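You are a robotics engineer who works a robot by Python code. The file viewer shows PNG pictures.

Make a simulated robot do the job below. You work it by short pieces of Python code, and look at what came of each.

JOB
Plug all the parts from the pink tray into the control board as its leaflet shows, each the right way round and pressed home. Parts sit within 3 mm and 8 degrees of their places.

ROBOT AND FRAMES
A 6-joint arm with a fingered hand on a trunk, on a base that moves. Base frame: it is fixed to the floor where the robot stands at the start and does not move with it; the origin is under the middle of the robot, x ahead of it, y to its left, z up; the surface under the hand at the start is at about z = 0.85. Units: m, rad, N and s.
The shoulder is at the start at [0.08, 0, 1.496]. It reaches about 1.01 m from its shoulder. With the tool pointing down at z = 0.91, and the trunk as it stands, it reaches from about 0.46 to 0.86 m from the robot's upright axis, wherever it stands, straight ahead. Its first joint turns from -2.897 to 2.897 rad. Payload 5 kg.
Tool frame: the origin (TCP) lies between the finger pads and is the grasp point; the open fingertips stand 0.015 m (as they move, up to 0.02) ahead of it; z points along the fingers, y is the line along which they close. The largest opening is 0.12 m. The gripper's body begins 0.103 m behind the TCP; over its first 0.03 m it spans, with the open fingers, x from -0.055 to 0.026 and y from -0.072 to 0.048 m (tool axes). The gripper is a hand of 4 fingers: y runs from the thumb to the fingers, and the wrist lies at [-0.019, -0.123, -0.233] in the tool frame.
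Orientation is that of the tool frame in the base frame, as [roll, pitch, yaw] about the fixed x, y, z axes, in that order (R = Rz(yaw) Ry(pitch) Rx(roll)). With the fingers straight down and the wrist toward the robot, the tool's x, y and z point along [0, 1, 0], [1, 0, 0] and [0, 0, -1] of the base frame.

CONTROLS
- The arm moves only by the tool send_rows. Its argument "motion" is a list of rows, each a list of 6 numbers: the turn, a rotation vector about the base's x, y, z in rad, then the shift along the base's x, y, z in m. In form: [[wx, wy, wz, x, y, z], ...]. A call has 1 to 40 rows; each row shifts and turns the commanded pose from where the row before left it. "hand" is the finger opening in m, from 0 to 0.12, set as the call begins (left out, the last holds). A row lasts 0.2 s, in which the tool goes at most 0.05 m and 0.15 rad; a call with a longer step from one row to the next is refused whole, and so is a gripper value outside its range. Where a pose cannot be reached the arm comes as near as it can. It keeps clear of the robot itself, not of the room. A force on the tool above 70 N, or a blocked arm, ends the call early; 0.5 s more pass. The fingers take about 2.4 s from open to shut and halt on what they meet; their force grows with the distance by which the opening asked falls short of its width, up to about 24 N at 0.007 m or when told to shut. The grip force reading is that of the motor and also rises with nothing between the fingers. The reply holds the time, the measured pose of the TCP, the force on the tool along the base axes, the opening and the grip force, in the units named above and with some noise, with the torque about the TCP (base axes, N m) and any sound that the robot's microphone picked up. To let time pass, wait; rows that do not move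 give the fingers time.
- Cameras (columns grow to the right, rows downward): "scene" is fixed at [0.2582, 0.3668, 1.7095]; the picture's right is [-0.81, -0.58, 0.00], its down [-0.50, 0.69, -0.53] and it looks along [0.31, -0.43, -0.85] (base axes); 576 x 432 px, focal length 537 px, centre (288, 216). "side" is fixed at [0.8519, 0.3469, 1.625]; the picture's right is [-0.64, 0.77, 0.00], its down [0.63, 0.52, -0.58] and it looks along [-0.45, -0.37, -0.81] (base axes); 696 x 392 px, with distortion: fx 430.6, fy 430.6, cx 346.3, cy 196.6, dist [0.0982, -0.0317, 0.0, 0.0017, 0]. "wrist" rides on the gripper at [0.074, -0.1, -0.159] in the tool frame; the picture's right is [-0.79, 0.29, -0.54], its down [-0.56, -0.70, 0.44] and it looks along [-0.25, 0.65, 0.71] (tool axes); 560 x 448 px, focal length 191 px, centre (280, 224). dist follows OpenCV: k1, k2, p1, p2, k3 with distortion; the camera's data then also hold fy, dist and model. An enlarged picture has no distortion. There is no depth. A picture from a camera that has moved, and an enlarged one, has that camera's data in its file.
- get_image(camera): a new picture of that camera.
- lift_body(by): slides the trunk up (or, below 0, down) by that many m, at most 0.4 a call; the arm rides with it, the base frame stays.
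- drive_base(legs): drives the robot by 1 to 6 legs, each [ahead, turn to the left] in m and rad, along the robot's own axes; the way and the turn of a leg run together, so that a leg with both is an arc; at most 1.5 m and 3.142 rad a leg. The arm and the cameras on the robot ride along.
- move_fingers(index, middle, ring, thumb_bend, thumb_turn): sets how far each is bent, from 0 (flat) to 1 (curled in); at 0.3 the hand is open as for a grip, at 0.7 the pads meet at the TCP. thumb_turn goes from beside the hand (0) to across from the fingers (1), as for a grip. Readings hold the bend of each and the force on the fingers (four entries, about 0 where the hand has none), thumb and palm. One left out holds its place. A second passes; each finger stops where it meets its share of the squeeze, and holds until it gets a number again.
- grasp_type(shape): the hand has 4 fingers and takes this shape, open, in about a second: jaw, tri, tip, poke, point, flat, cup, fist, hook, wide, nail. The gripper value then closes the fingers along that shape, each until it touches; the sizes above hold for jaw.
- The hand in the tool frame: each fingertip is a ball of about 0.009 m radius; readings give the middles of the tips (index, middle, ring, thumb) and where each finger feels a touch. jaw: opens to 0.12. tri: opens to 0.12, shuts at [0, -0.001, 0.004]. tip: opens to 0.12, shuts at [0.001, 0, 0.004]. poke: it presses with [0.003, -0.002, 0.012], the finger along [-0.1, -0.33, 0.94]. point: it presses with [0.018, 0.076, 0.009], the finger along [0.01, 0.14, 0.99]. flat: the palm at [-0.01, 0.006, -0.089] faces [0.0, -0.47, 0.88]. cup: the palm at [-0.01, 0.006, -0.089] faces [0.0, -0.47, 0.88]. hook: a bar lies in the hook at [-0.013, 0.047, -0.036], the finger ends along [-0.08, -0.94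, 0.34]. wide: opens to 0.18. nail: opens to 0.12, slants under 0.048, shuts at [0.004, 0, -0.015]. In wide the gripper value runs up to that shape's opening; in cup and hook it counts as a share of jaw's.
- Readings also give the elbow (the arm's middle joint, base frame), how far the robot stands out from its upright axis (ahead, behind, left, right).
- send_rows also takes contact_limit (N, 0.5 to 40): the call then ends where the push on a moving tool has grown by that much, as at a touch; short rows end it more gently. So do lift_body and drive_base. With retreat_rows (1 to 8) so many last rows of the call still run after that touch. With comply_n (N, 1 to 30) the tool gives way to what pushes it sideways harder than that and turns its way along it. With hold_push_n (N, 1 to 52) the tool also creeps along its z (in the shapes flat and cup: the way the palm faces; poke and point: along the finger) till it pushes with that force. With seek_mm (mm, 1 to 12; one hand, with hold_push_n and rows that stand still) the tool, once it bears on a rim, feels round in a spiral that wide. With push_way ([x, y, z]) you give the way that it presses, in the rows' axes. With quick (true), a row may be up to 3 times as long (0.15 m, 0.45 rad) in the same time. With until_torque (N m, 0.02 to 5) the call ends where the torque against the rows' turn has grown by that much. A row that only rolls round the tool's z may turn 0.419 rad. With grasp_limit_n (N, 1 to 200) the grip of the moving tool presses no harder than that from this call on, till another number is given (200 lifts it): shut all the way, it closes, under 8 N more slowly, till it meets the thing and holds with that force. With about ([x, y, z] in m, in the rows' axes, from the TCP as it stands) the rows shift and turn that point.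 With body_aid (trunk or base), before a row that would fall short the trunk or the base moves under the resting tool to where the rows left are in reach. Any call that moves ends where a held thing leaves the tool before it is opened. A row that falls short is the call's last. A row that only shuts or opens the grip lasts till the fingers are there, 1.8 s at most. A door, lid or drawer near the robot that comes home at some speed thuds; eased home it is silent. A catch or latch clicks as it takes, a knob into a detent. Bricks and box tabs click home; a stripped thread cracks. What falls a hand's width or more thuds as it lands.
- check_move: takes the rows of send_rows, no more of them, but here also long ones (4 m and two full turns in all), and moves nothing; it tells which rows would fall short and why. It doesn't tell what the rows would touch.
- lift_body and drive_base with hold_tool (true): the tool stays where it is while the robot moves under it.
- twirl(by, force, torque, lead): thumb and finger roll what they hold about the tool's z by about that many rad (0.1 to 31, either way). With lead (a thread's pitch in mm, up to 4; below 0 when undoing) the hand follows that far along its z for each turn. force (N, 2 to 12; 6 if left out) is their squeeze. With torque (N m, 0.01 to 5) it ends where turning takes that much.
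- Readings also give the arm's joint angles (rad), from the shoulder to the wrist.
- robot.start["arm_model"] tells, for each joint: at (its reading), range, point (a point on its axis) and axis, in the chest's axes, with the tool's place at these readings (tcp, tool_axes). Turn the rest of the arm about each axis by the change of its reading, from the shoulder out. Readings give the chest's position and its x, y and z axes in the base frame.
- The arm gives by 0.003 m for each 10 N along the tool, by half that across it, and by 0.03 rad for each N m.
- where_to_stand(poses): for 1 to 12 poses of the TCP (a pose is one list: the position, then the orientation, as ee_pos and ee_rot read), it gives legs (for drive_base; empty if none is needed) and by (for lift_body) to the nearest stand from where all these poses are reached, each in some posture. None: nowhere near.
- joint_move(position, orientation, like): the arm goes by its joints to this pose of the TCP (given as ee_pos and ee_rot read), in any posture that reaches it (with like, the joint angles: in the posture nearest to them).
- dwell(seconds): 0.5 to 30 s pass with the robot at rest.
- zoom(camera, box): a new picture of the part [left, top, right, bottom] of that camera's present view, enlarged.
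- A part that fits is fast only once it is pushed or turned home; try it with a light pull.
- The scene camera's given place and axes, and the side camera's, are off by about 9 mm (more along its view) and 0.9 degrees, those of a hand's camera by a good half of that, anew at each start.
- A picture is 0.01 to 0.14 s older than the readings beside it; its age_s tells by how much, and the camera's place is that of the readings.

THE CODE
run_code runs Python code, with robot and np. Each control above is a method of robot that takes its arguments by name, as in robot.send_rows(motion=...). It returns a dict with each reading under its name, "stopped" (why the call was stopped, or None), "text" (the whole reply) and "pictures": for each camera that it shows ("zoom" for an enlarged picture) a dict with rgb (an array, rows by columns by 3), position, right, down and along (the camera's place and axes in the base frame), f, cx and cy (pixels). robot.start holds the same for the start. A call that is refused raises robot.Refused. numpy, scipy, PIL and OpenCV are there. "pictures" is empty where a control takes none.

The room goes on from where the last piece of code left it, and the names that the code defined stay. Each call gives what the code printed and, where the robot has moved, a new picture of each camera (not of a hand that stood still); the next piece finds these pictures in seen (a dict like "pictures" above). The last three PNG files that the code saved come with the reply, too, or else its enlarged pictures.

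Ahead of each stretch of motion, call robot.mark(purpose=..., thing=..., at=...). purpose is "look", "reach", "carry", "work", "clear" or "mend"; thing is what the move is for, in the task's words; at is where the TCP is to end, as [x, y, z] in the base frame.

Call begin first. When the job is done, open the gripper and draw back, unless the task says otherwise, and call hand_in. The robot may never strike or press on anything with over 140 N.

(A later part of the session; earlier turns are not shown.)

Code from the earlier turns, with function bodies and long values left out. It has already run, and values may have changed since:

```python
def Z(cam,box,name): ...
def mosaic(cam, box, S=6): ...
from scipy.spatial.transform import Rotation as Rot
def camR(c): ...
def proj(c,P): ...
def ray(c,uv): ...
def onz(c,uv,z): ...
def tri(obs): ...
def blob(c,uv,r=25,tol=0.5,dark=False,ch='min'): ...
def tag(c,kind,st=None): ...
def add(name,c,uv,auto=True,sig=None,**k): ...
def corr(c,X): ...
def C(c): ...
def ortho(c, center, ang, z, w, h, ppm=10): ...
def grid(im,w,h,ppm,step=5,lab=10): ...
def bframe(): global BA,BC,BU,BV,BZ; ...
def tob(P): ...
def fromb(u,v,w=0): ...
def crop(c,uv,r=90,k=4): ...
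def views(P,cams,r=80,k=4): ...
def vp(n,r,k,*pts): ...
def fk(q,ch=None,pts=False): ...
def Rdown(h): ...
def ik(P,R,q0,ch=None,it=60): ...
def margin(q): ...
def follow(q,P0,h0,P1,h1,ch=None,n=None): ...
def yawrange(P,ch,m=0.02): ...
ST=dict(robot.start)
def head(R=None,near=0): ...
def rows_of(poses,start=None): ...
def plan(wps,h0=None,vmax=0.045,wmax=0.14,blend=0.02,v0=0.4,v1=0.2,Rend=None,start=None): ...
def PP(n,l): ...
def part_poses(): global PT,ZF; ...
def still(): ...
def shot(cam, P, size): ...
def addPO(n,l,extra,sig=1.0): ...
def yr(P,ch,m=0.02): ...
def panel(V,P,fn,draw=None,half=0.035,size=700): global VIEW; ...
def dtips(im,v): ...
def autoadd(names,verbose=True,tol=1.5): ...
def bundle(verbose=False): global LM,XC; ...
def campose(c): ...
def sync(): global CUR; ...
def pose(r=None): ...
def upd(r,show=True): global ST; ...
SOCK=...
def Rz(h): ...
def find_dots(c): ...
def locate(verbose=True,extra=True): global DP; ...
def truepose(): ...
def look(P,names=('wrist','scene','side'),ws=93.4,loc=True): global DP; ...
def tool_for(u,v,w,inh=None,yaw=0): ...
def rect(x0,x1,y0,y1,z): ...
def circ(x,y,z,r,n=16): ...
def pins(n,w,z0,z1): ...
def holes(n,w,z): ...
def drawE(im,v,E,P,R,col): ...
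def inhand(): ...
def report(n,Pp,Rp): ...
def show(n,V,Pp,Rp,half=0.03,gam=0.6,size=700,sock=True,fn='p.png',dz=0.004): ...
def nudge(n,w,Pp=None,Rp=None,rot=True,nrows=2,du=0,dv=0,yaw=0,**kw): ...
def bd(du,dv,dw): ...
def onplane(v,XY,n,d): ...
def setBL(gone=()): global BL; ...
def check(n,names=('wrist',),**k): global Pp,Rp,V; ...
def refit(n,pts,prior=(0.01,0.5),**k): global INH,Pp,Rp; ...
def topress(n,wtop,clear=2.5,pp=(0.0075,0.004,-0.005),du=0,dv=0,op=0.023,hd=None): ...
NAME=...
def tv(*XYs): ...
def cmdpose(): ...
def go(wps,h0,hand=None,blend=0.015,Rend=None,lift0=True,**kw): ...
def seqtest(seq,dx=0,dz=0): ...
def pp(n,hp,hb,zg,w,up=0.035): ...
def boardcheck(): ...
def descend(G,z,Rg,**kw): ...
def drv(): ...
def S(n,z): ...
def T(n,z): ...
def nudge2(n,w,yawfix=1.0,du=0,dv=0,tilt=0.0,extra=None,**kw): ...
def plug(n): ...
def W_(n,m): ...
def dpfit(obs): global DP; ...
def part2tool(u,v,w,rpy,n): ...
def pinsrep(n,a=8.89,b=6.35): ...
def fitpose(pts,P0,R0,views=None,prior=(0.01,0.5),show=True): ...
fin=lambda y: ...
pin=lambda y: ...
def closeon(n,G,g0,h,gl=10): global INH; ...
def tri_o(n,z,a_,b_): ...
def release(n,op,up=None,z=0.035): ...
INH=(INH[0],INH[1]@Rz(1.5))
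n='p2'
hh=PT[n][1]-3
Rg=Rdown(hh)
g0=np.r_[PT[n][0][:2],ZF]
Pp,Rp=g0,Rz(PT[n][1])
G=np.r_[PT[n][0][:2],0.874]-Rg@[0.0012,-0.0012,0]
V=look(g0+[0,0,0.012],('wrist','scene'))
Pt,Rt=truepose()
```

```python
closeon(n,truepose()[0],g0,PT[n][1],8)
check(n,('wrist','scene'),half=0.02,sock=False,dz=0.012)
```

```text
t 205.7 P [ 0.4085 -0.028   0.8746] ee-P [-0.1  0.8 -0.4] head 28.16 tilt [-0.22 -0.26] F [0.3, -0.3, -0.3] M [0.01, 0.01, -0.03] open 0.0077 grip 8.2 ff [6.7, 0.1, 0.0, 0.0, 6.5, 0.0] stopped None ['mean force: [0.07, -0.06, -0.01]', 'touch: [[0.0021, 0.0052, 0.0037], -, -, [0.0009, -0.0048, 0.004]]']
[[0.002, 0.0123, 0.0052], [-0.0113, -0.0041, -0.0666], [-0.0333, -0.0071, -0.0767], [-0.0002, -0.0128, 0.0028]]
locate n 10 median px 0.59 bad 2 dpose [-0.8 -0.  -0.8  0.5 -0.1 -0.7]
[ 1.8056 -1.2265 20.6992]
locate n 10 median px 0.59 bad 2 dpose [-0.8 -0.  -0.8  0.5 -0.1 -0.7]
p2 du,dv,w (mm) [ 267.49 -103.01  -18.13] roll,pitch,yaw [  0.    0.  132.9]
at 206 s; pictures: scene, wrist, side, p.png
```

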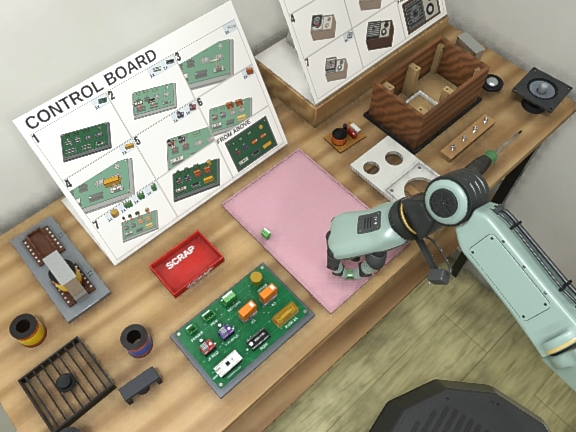

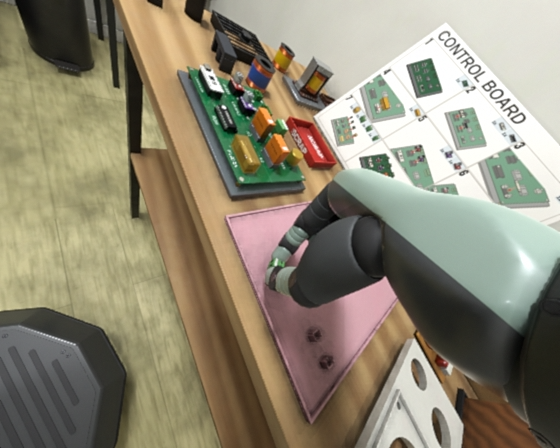

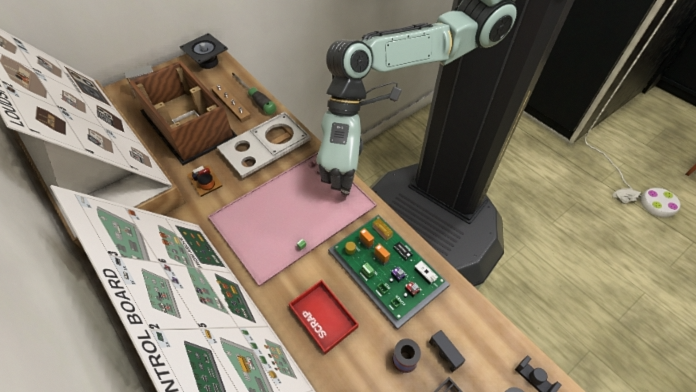

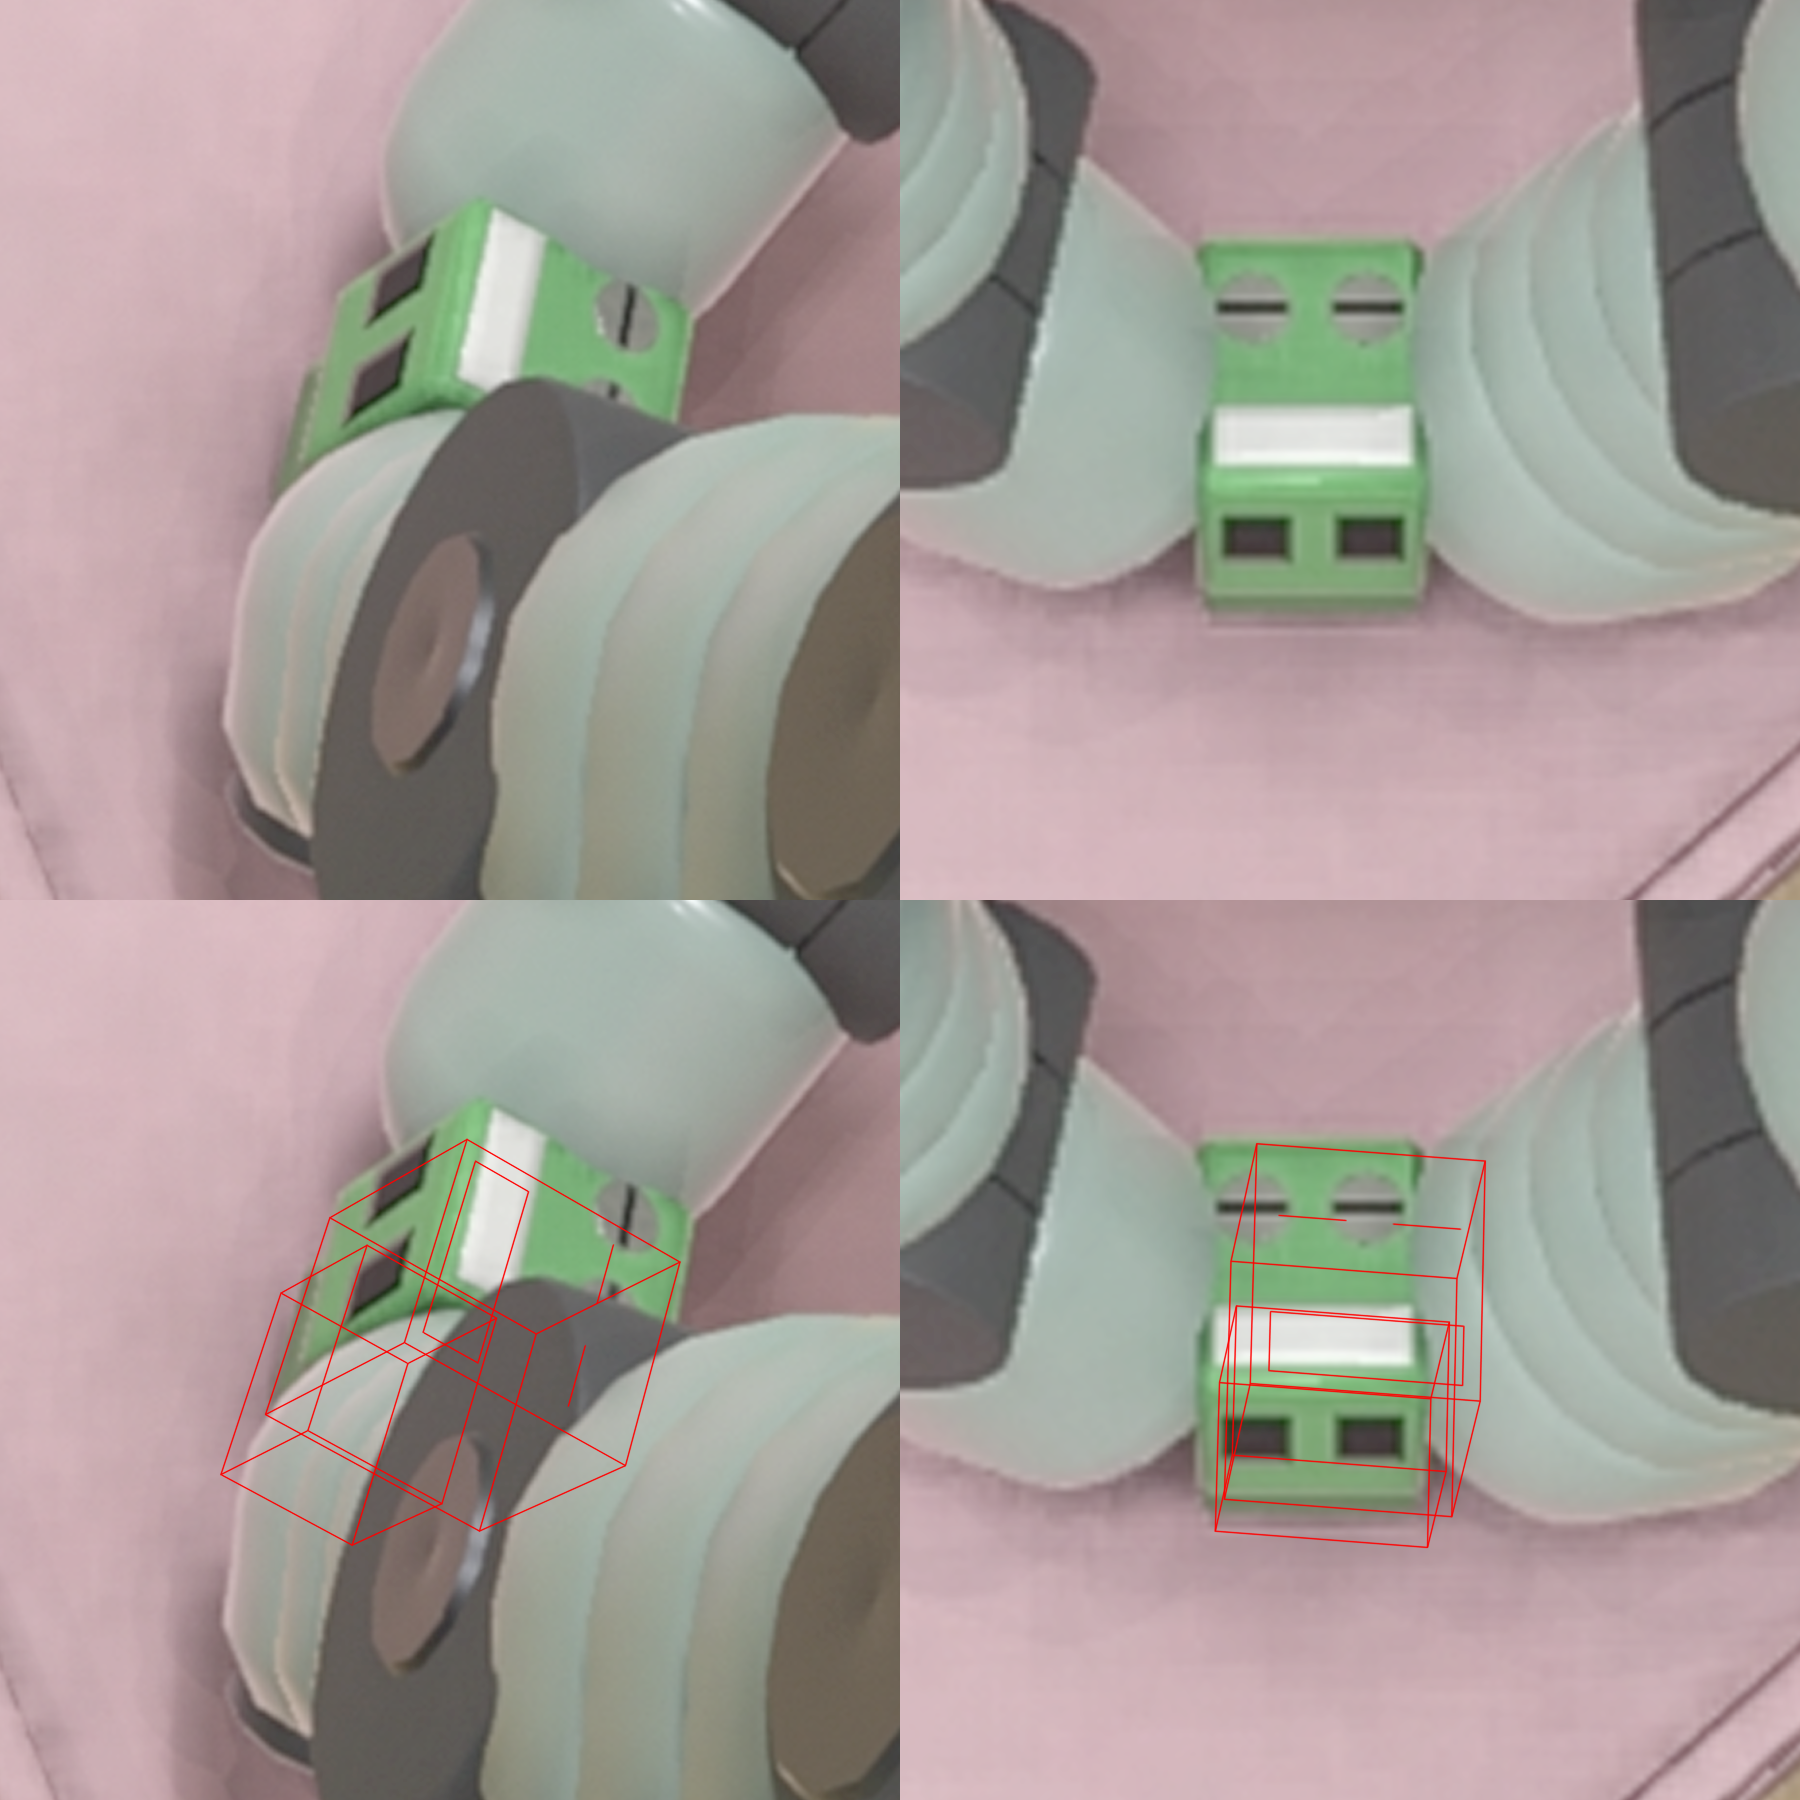

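```python
z=20.2
pts=[((2.54,-2.35,z),(628,317)),((4.28,5.25,20.1),(495,208)),((4.28,2.35,20.1),(546,238)),((-4.28,5.25,20.1),(458,375)),
((2.54,-2.35,z),(1252,307)),((-2.54,-2.35,z),(1367,307)),((4.28,2.35,20.1),(1215,406)),((-4.28,2.35,20.1),(1411,406)),((4.28,5.25,20.1),(1215,464)),((-4.28,5.25,20.1),(1412,464)),
((4.9,5.9,8.3),(338,296)),((4.9,5.9,8.3),(1199,590)),((-4.9,5.9,8.3),(1425,590))]
refit(n,pts,half=0.02,dz=0.012,sock=False)
print(Rot.from_matrix(Rdown(0).T@Rdown(0)@INH[1]).as_matrix().round(3))
G,Rg=tool_for(*SOCK[n],14.5);print(G,head(Rg,near=-105),np.degrees(Rg[:2,2]))
```

```text
fit P [ 0.4076 -0.0272  0.8542] rpy [-0.4  5.9 33.4] res [-1, -1, -2, 2, 1, 0, 0, 1, 1, 1, 1, 1, 0, -1, -2, -1, 0, 1, -2, 0, 6, -2, 5, 1, -1, 1]
p2 du,dv,w (mm) [ 267.27 -102.43  -17.08] roll,pitch,yaw [ -0.4   5.9 135. ]
INH [ 1.6001 -0.6466 19.6552]
[[ 0.092  0.996  0.013]
 [ 0.991 -0.093  0.096]
 [ 0.097  0.004 -0.995]]
[0.5601 0.2158 0.9054] -106.9390787328952 [-0.8917 -5.478 ]
at 206 s; pictures: p.png
```

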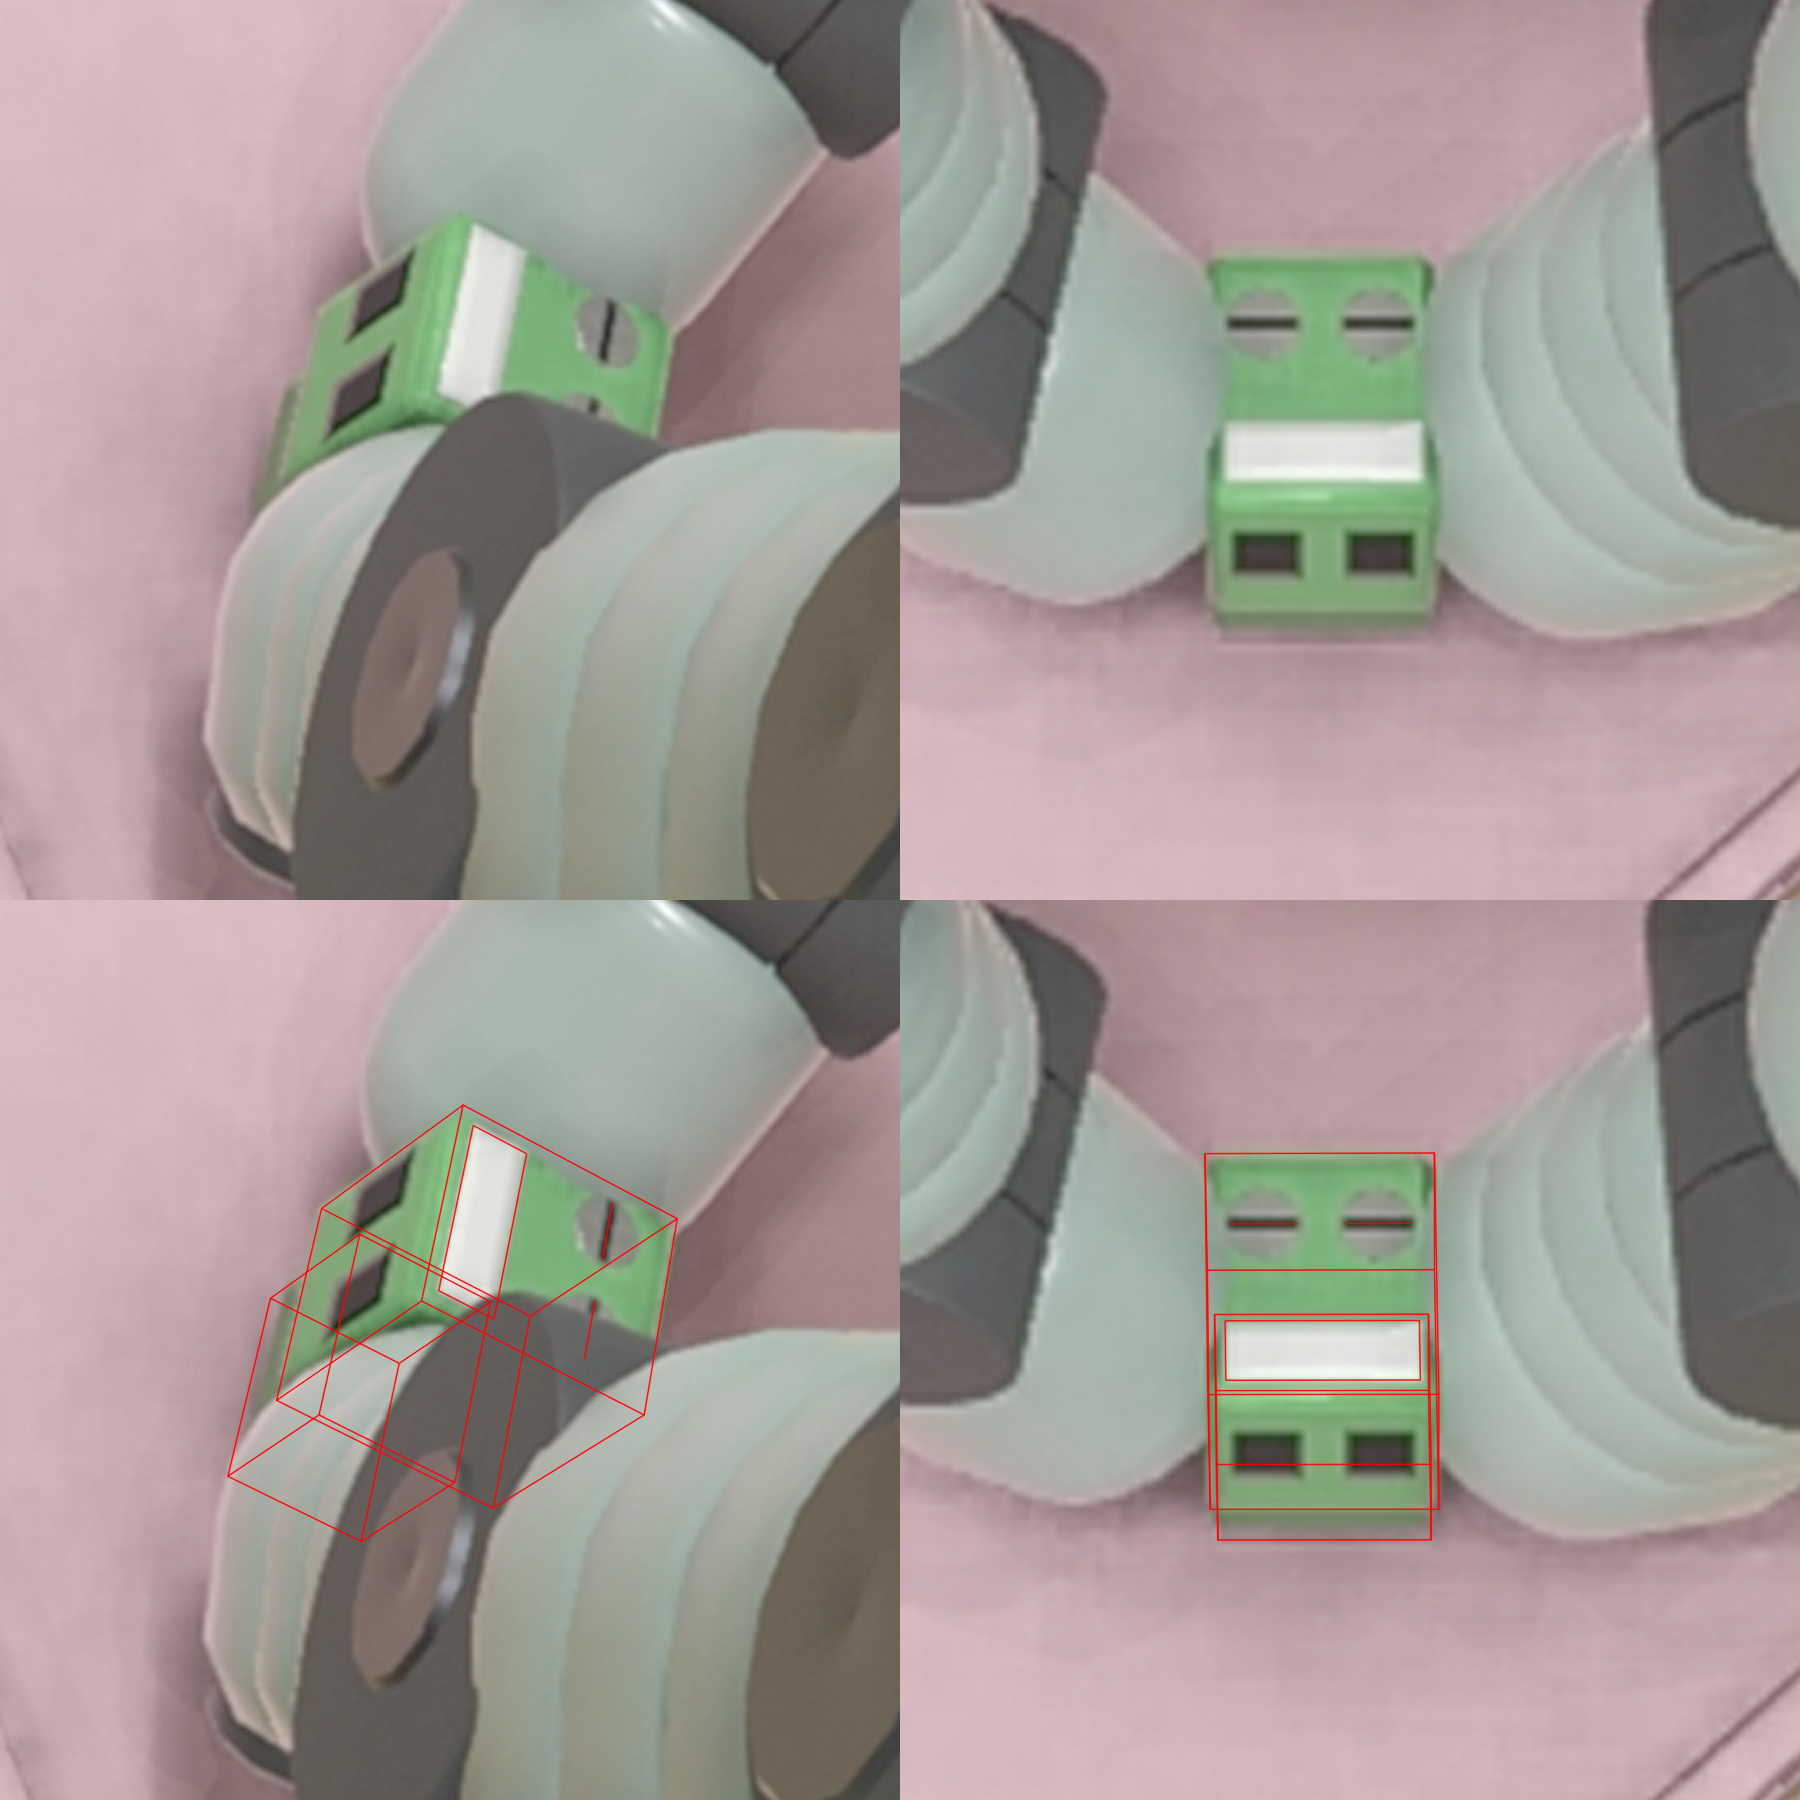

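```python
G,Rg=tool_for(*SOCK[n],13.5);Pt,Rt=truepose();hg=head(Rg,near=-105)
robot.mark(purpose='carry',thing=NAME[n],at=tool_for(*SOCK[n],2)[0].tolist())
go([(np.r_[Pt[:2]+[0.003,0.003],0.932],22),(np.r_[G[:2],0.938],hg+4),(G,hg)],28,blend=0.022,Rend=Rg)
check(n,('wrist','scene','side'),half=0.022,dz=0.006)
```

```text
20 rows would fall short: row 20 (row 20: the arm is stretched; short by 0.004 m and 0.0 rad; no clear posture reaches the last pose from here; it does with the tool turned by [0.122, -0.227, 0.017] rad about the base axes; with body_aid the robot looks for a place from which the rows are in reach)
Traceback (most recent call last):
  File "code174", line 3, in <module>
    go([(np.r_[Pt[:2]+[0.003,0.003],0.932],22),(np.r_[G[:2],0.938],hg+4),(G,hg)],28,blend=0.022,Rend=Rg)
    ~~^^^^^^^^^^^^^^^^^^^^^^^^^^^^^^^^^^^^^^^^^^^^^^^^^^^^^^^^^^^^^^^^^^^^^^^^^^^^^^^^^^^^^^^^^^^^^^^^^^
  File "code64", line 10, in go
    if 'every row' not in t: raise RuntimeError(t)
                             ^^^^^^^^^^^^^^^^^^^^^
RuntimeError: would fall short: row 20 (row 20: the arm is stretched; short by 0.004 m and 0.0 rad; no clear posture reaches the last pose from here; it does with the tool turned by [0.122, -0.227, 0.017] rad about the base axes; with body_aid the robot looks for a place from which the rows are in reach)
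at 206 s; pictures: scene, wrist, side
```

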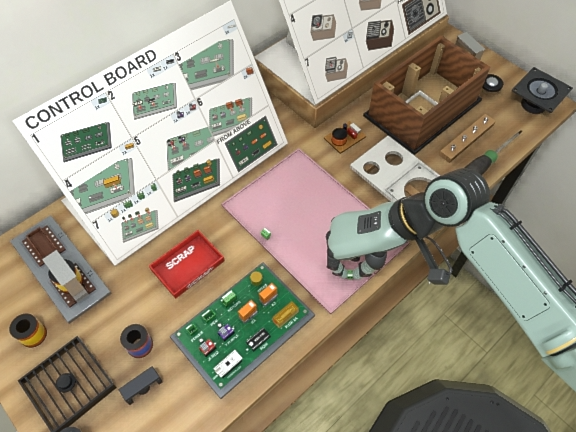

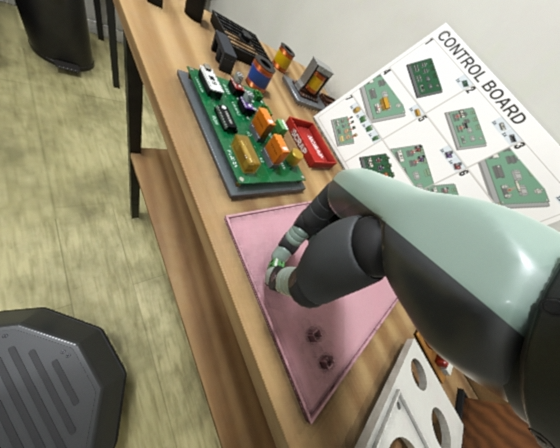

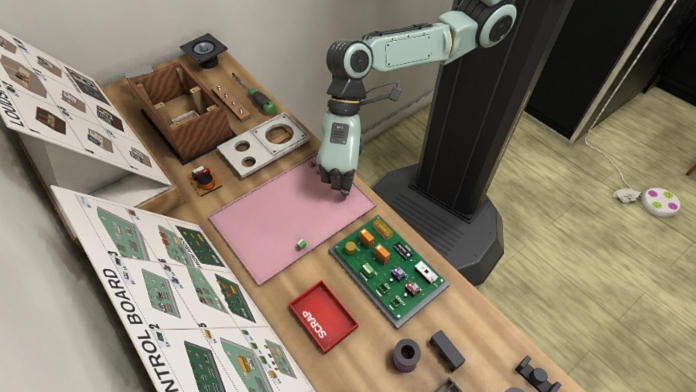

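```python
def tst(zs,Rg,hg):
    st=cmdpose();ps=plan([(np.r_[st[0][:2]+[0.003,0.003],0.932],22),(np.r_[G[:2],zs[0]],hg)],h0=28,blend=0.022,start=st,Rend=Rg)
    ps+=[(np.r_[G[:2],z],Rg) for z in zs[1:]]
    return len(ps),robot.check_move(motion=rows_of(ps,st))['text'].split('\n')[0][:200]
print(tst([0.935,0.925,0.92,0.915,0.91,0.905],Rg,hg))
print(tst([0.935,0.94,0.945,0.95,0.96,0.97],Rg,hg))
for f in (0.5,0):
    R0=Rdown(hg);Rh=R0@Rot.from_rotvec(Rot.from_matrix(R0.T@Rg).as_rotvec()*f).as_matrix()
    print(f,tst([0.935,0.905,0.9,0.895,0.89,0.885,0.88],Rh,hg))
```

```text
(25, 'would fall short: row 17 (row 17: joint 5 at its end (1 is at the shoulder); short by 0.013 m and 0.105 rad; no clear posture reaches the last pose from here; it does with the tool turned by [0.122, -')
(25, 'would fall short: row 17, 21, 22, 23, 24, 25 (row 17: joint 5 at its end (1 is at the shoulder); short by 0.013 m and 0.105 rad; the last pose is in reach with the trunk moved by 0.05 m; with body_aid')
0.5 (26, 'would fall short: row 17, 18 (row 17: joint 5 at its end (1 is at the shoulder); short by 0.013 m and 0.105 rad; the last pose is in reach with the trunk moved by -0.05 m; with body_aid the robot look')
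0 (26, 'would fall short: row 17, 18 (row 17: joint 5 at its end (1 is at the shoulder); short by 0.013 m and 0.105 rad; another posture of the arm reaches the last pose; with body_aid the robot looks for a p')
at 206 s; pictures: scene, wrist, side
```

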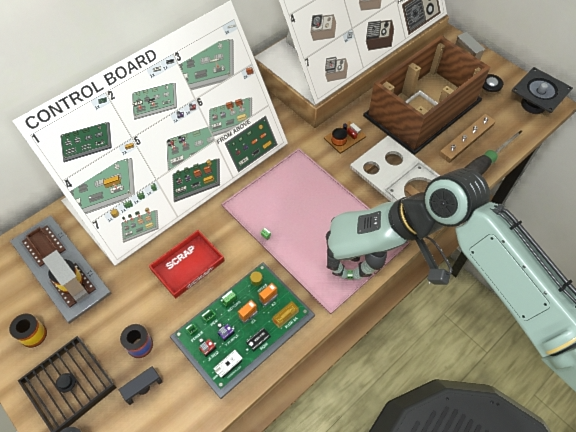

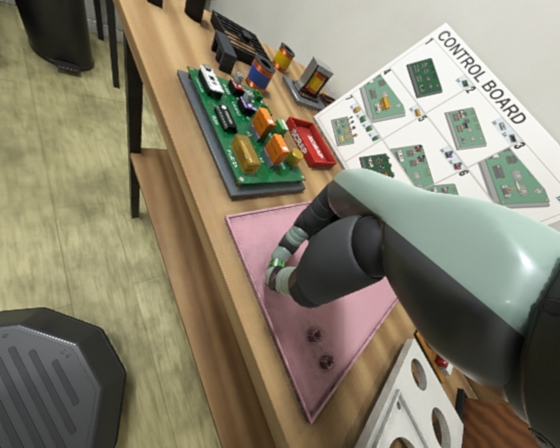

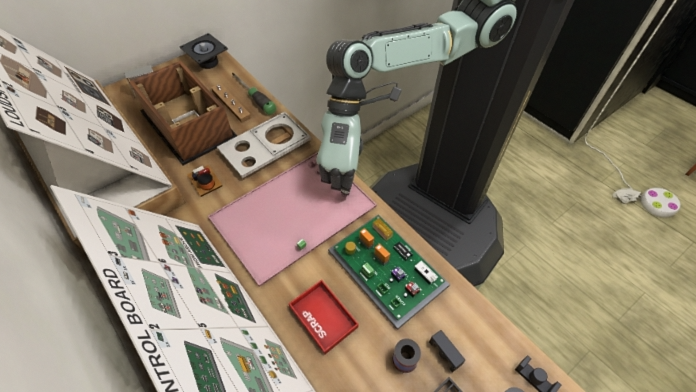

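```python
R0=Rdown(hg);Rh=R0@Rot.from_rotvec(Rot.from_matrix(R0.T@Rg).as_rotvec()*0.5).as_matrix()
G=fromb(*SOCK[n],13.0)-Rh@INH[0];Pt,Rt=truepose()
robot.mark(purpose='carry',thing=NAME[n],at=(G-[0,0,0.011]).tolist())
go([(np.r_[Pt[:2]+[0.003,0.003],0.930],22),(np.r_[G[:2],0.936],hg+7),(G,hg)],28,blend=0.022,Rend=Rh)
check(n,('wrist','scene','side'),half=0.022,dz=0.006)
```

```text
20 rows every row is in reach
t 210.2 P [0.5605 0.2159 0.9043] ee-P [-2.6 -0.8  1.4] head -106.73 tilt [-0.51 -3.05] F [-0.5, -0.4, 0.0] M [-0.02, -0.03, 0.03] open 0.0077 grip 8.3 ff [6.4, 0.0, 0.0, 0.1, 6.3, 0.1] stopped None ['touch: [[0.0016, 0.0048, 0.0048], -, -, [0.001, -0.005, 0.0037]]']
locate n 10 median px 0.11 bad 1 dpose [ 0.8  1.1  0.5  0.  -1.   0.5]
p2 du,dv,w (mm) [-0.04  0.53 13.85] roll,pitch,yaw [-0.2  2.5  0.2]
at 210 s; pictures: scene, wrist, side, p.png
```

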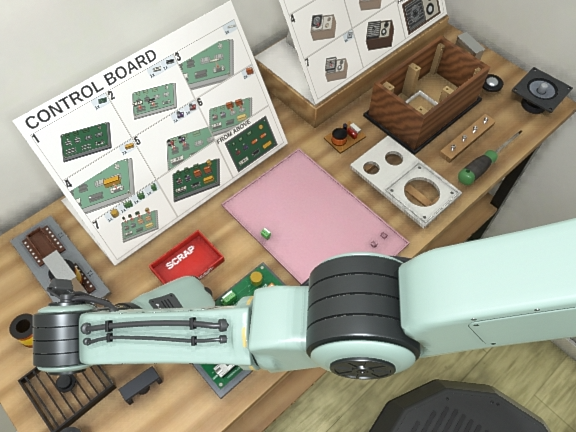

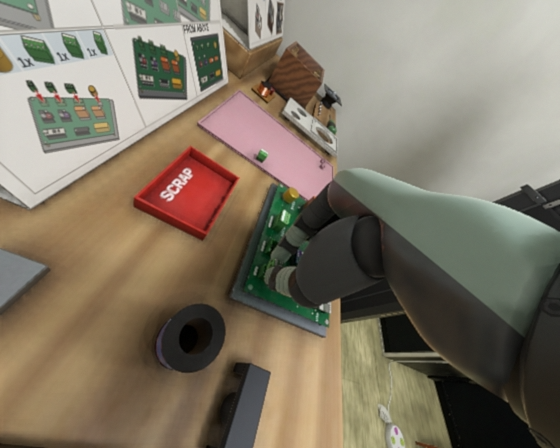

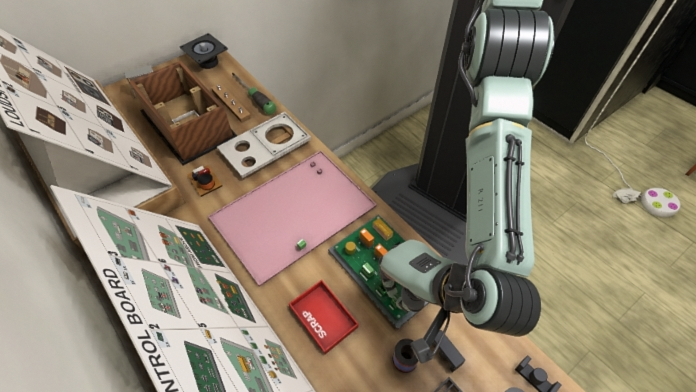

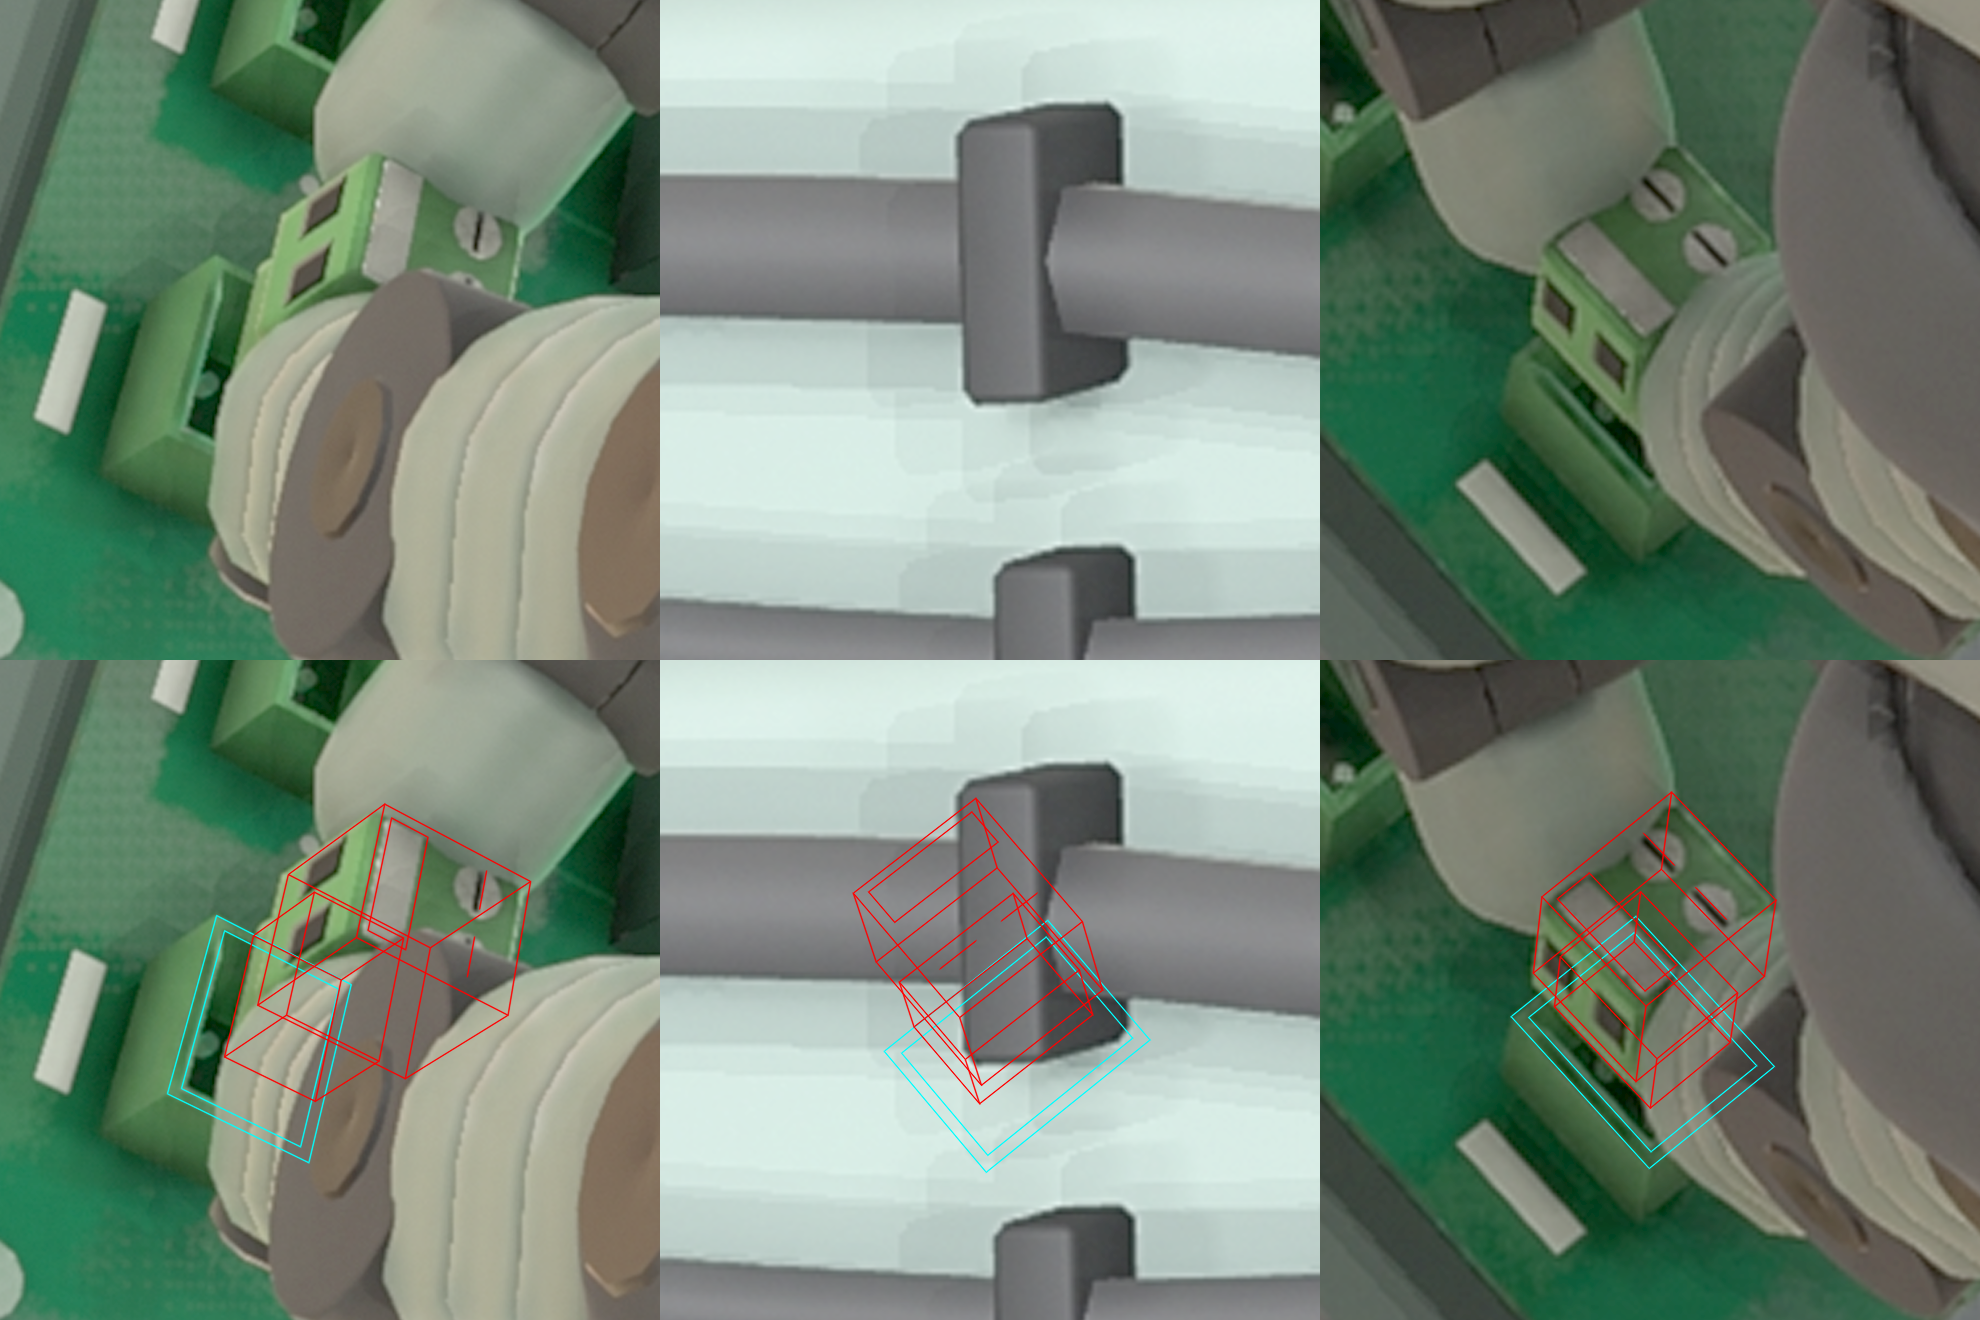

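```python
check(n,('wrist','side'),half=0.018,dz=0.006)
```

```text
locate n 9 median px 0.12 bad 0 dpose [ 0.8  1.1  0.5  0.  -1.   0.5]
p2 du,dv,w (mm) [-0.04  0.53 13.84] roll,pitch,yaw [-0.2  2.5  0.2]
at 210 s; pictures: p.png
```

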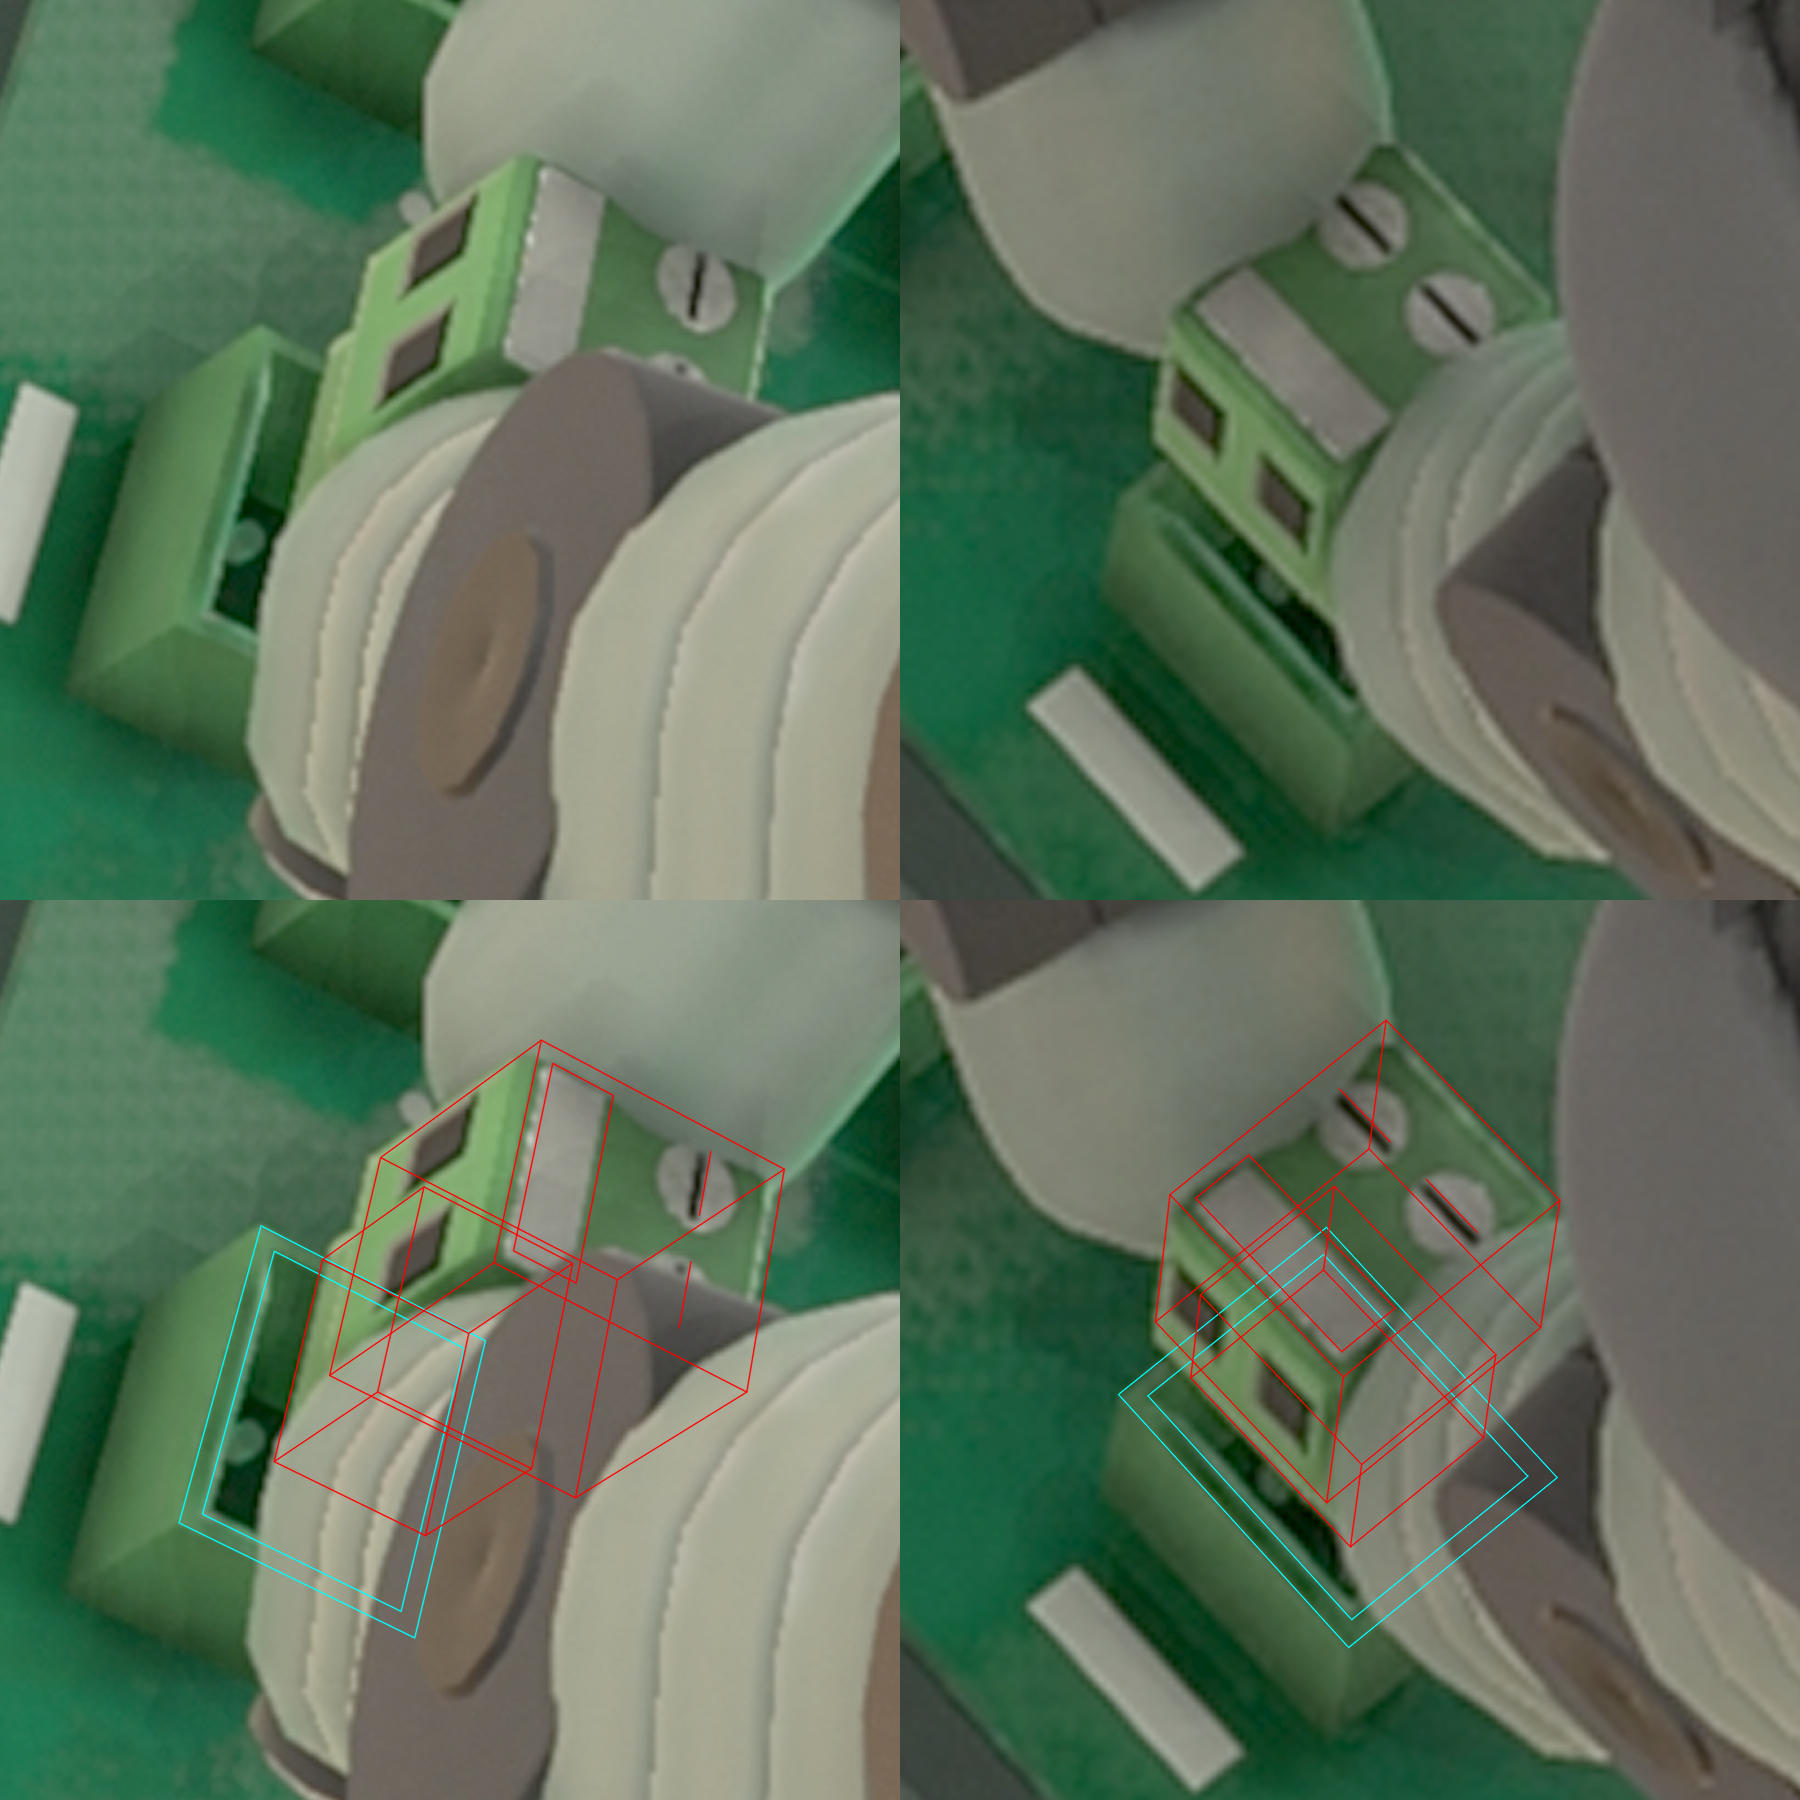

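```python
robot.mark(purpose='work',thing=NAME[n],at=(truepose()[0]-[0,0,0.0115]).tolist())
upd(robot.send_rows(motion=[bd(-0.1,-0.65,-1.5),bd(0,0,-3),bd(-0.2,0,-3),bd(-0.2,0,-2.5)],contact_limit=6))
check(n,('wrist','side'),half=0.018,dz=0.008)
```

```text
t 211.8 P [0.561  0.215  0.8962] ee-P [-1.3  0.1  1. ] head -106.61 tilt [-0.55 -3.01] F [-0.7, -0.6, 2.1] M [-0.01, 0.04, -0.02] open 0.0081 grip 8.1 ff [7.6, 0.0, 0.0, 0.1, 6.5, 0.0] stopped stopped in row 4: the force on the tool changed by as much as was asked; the commanded pose now lies on the row's line, as far along as the tool got ['touch: [[0.0014, 0.0059, 0.0042], -, -, [0.0011, -0.0044, 0.0042]]', "stopped in row 4: the force on the tool changed by as much as was asked; the commanded pose now lies on the row's line, as far along as the tool got"]
locate n 7 median px 0.19 bad 1 dpose [ 0.1  1.7 -0.4  0.1  0.4  1.2]
p2 du,dv,w (mm) [-0.66  1.06  6.43] roll,pitch,yaw [-0.3  2.5  0.3]
at 212 s; pictures: scene, wrist, side, p.png
```

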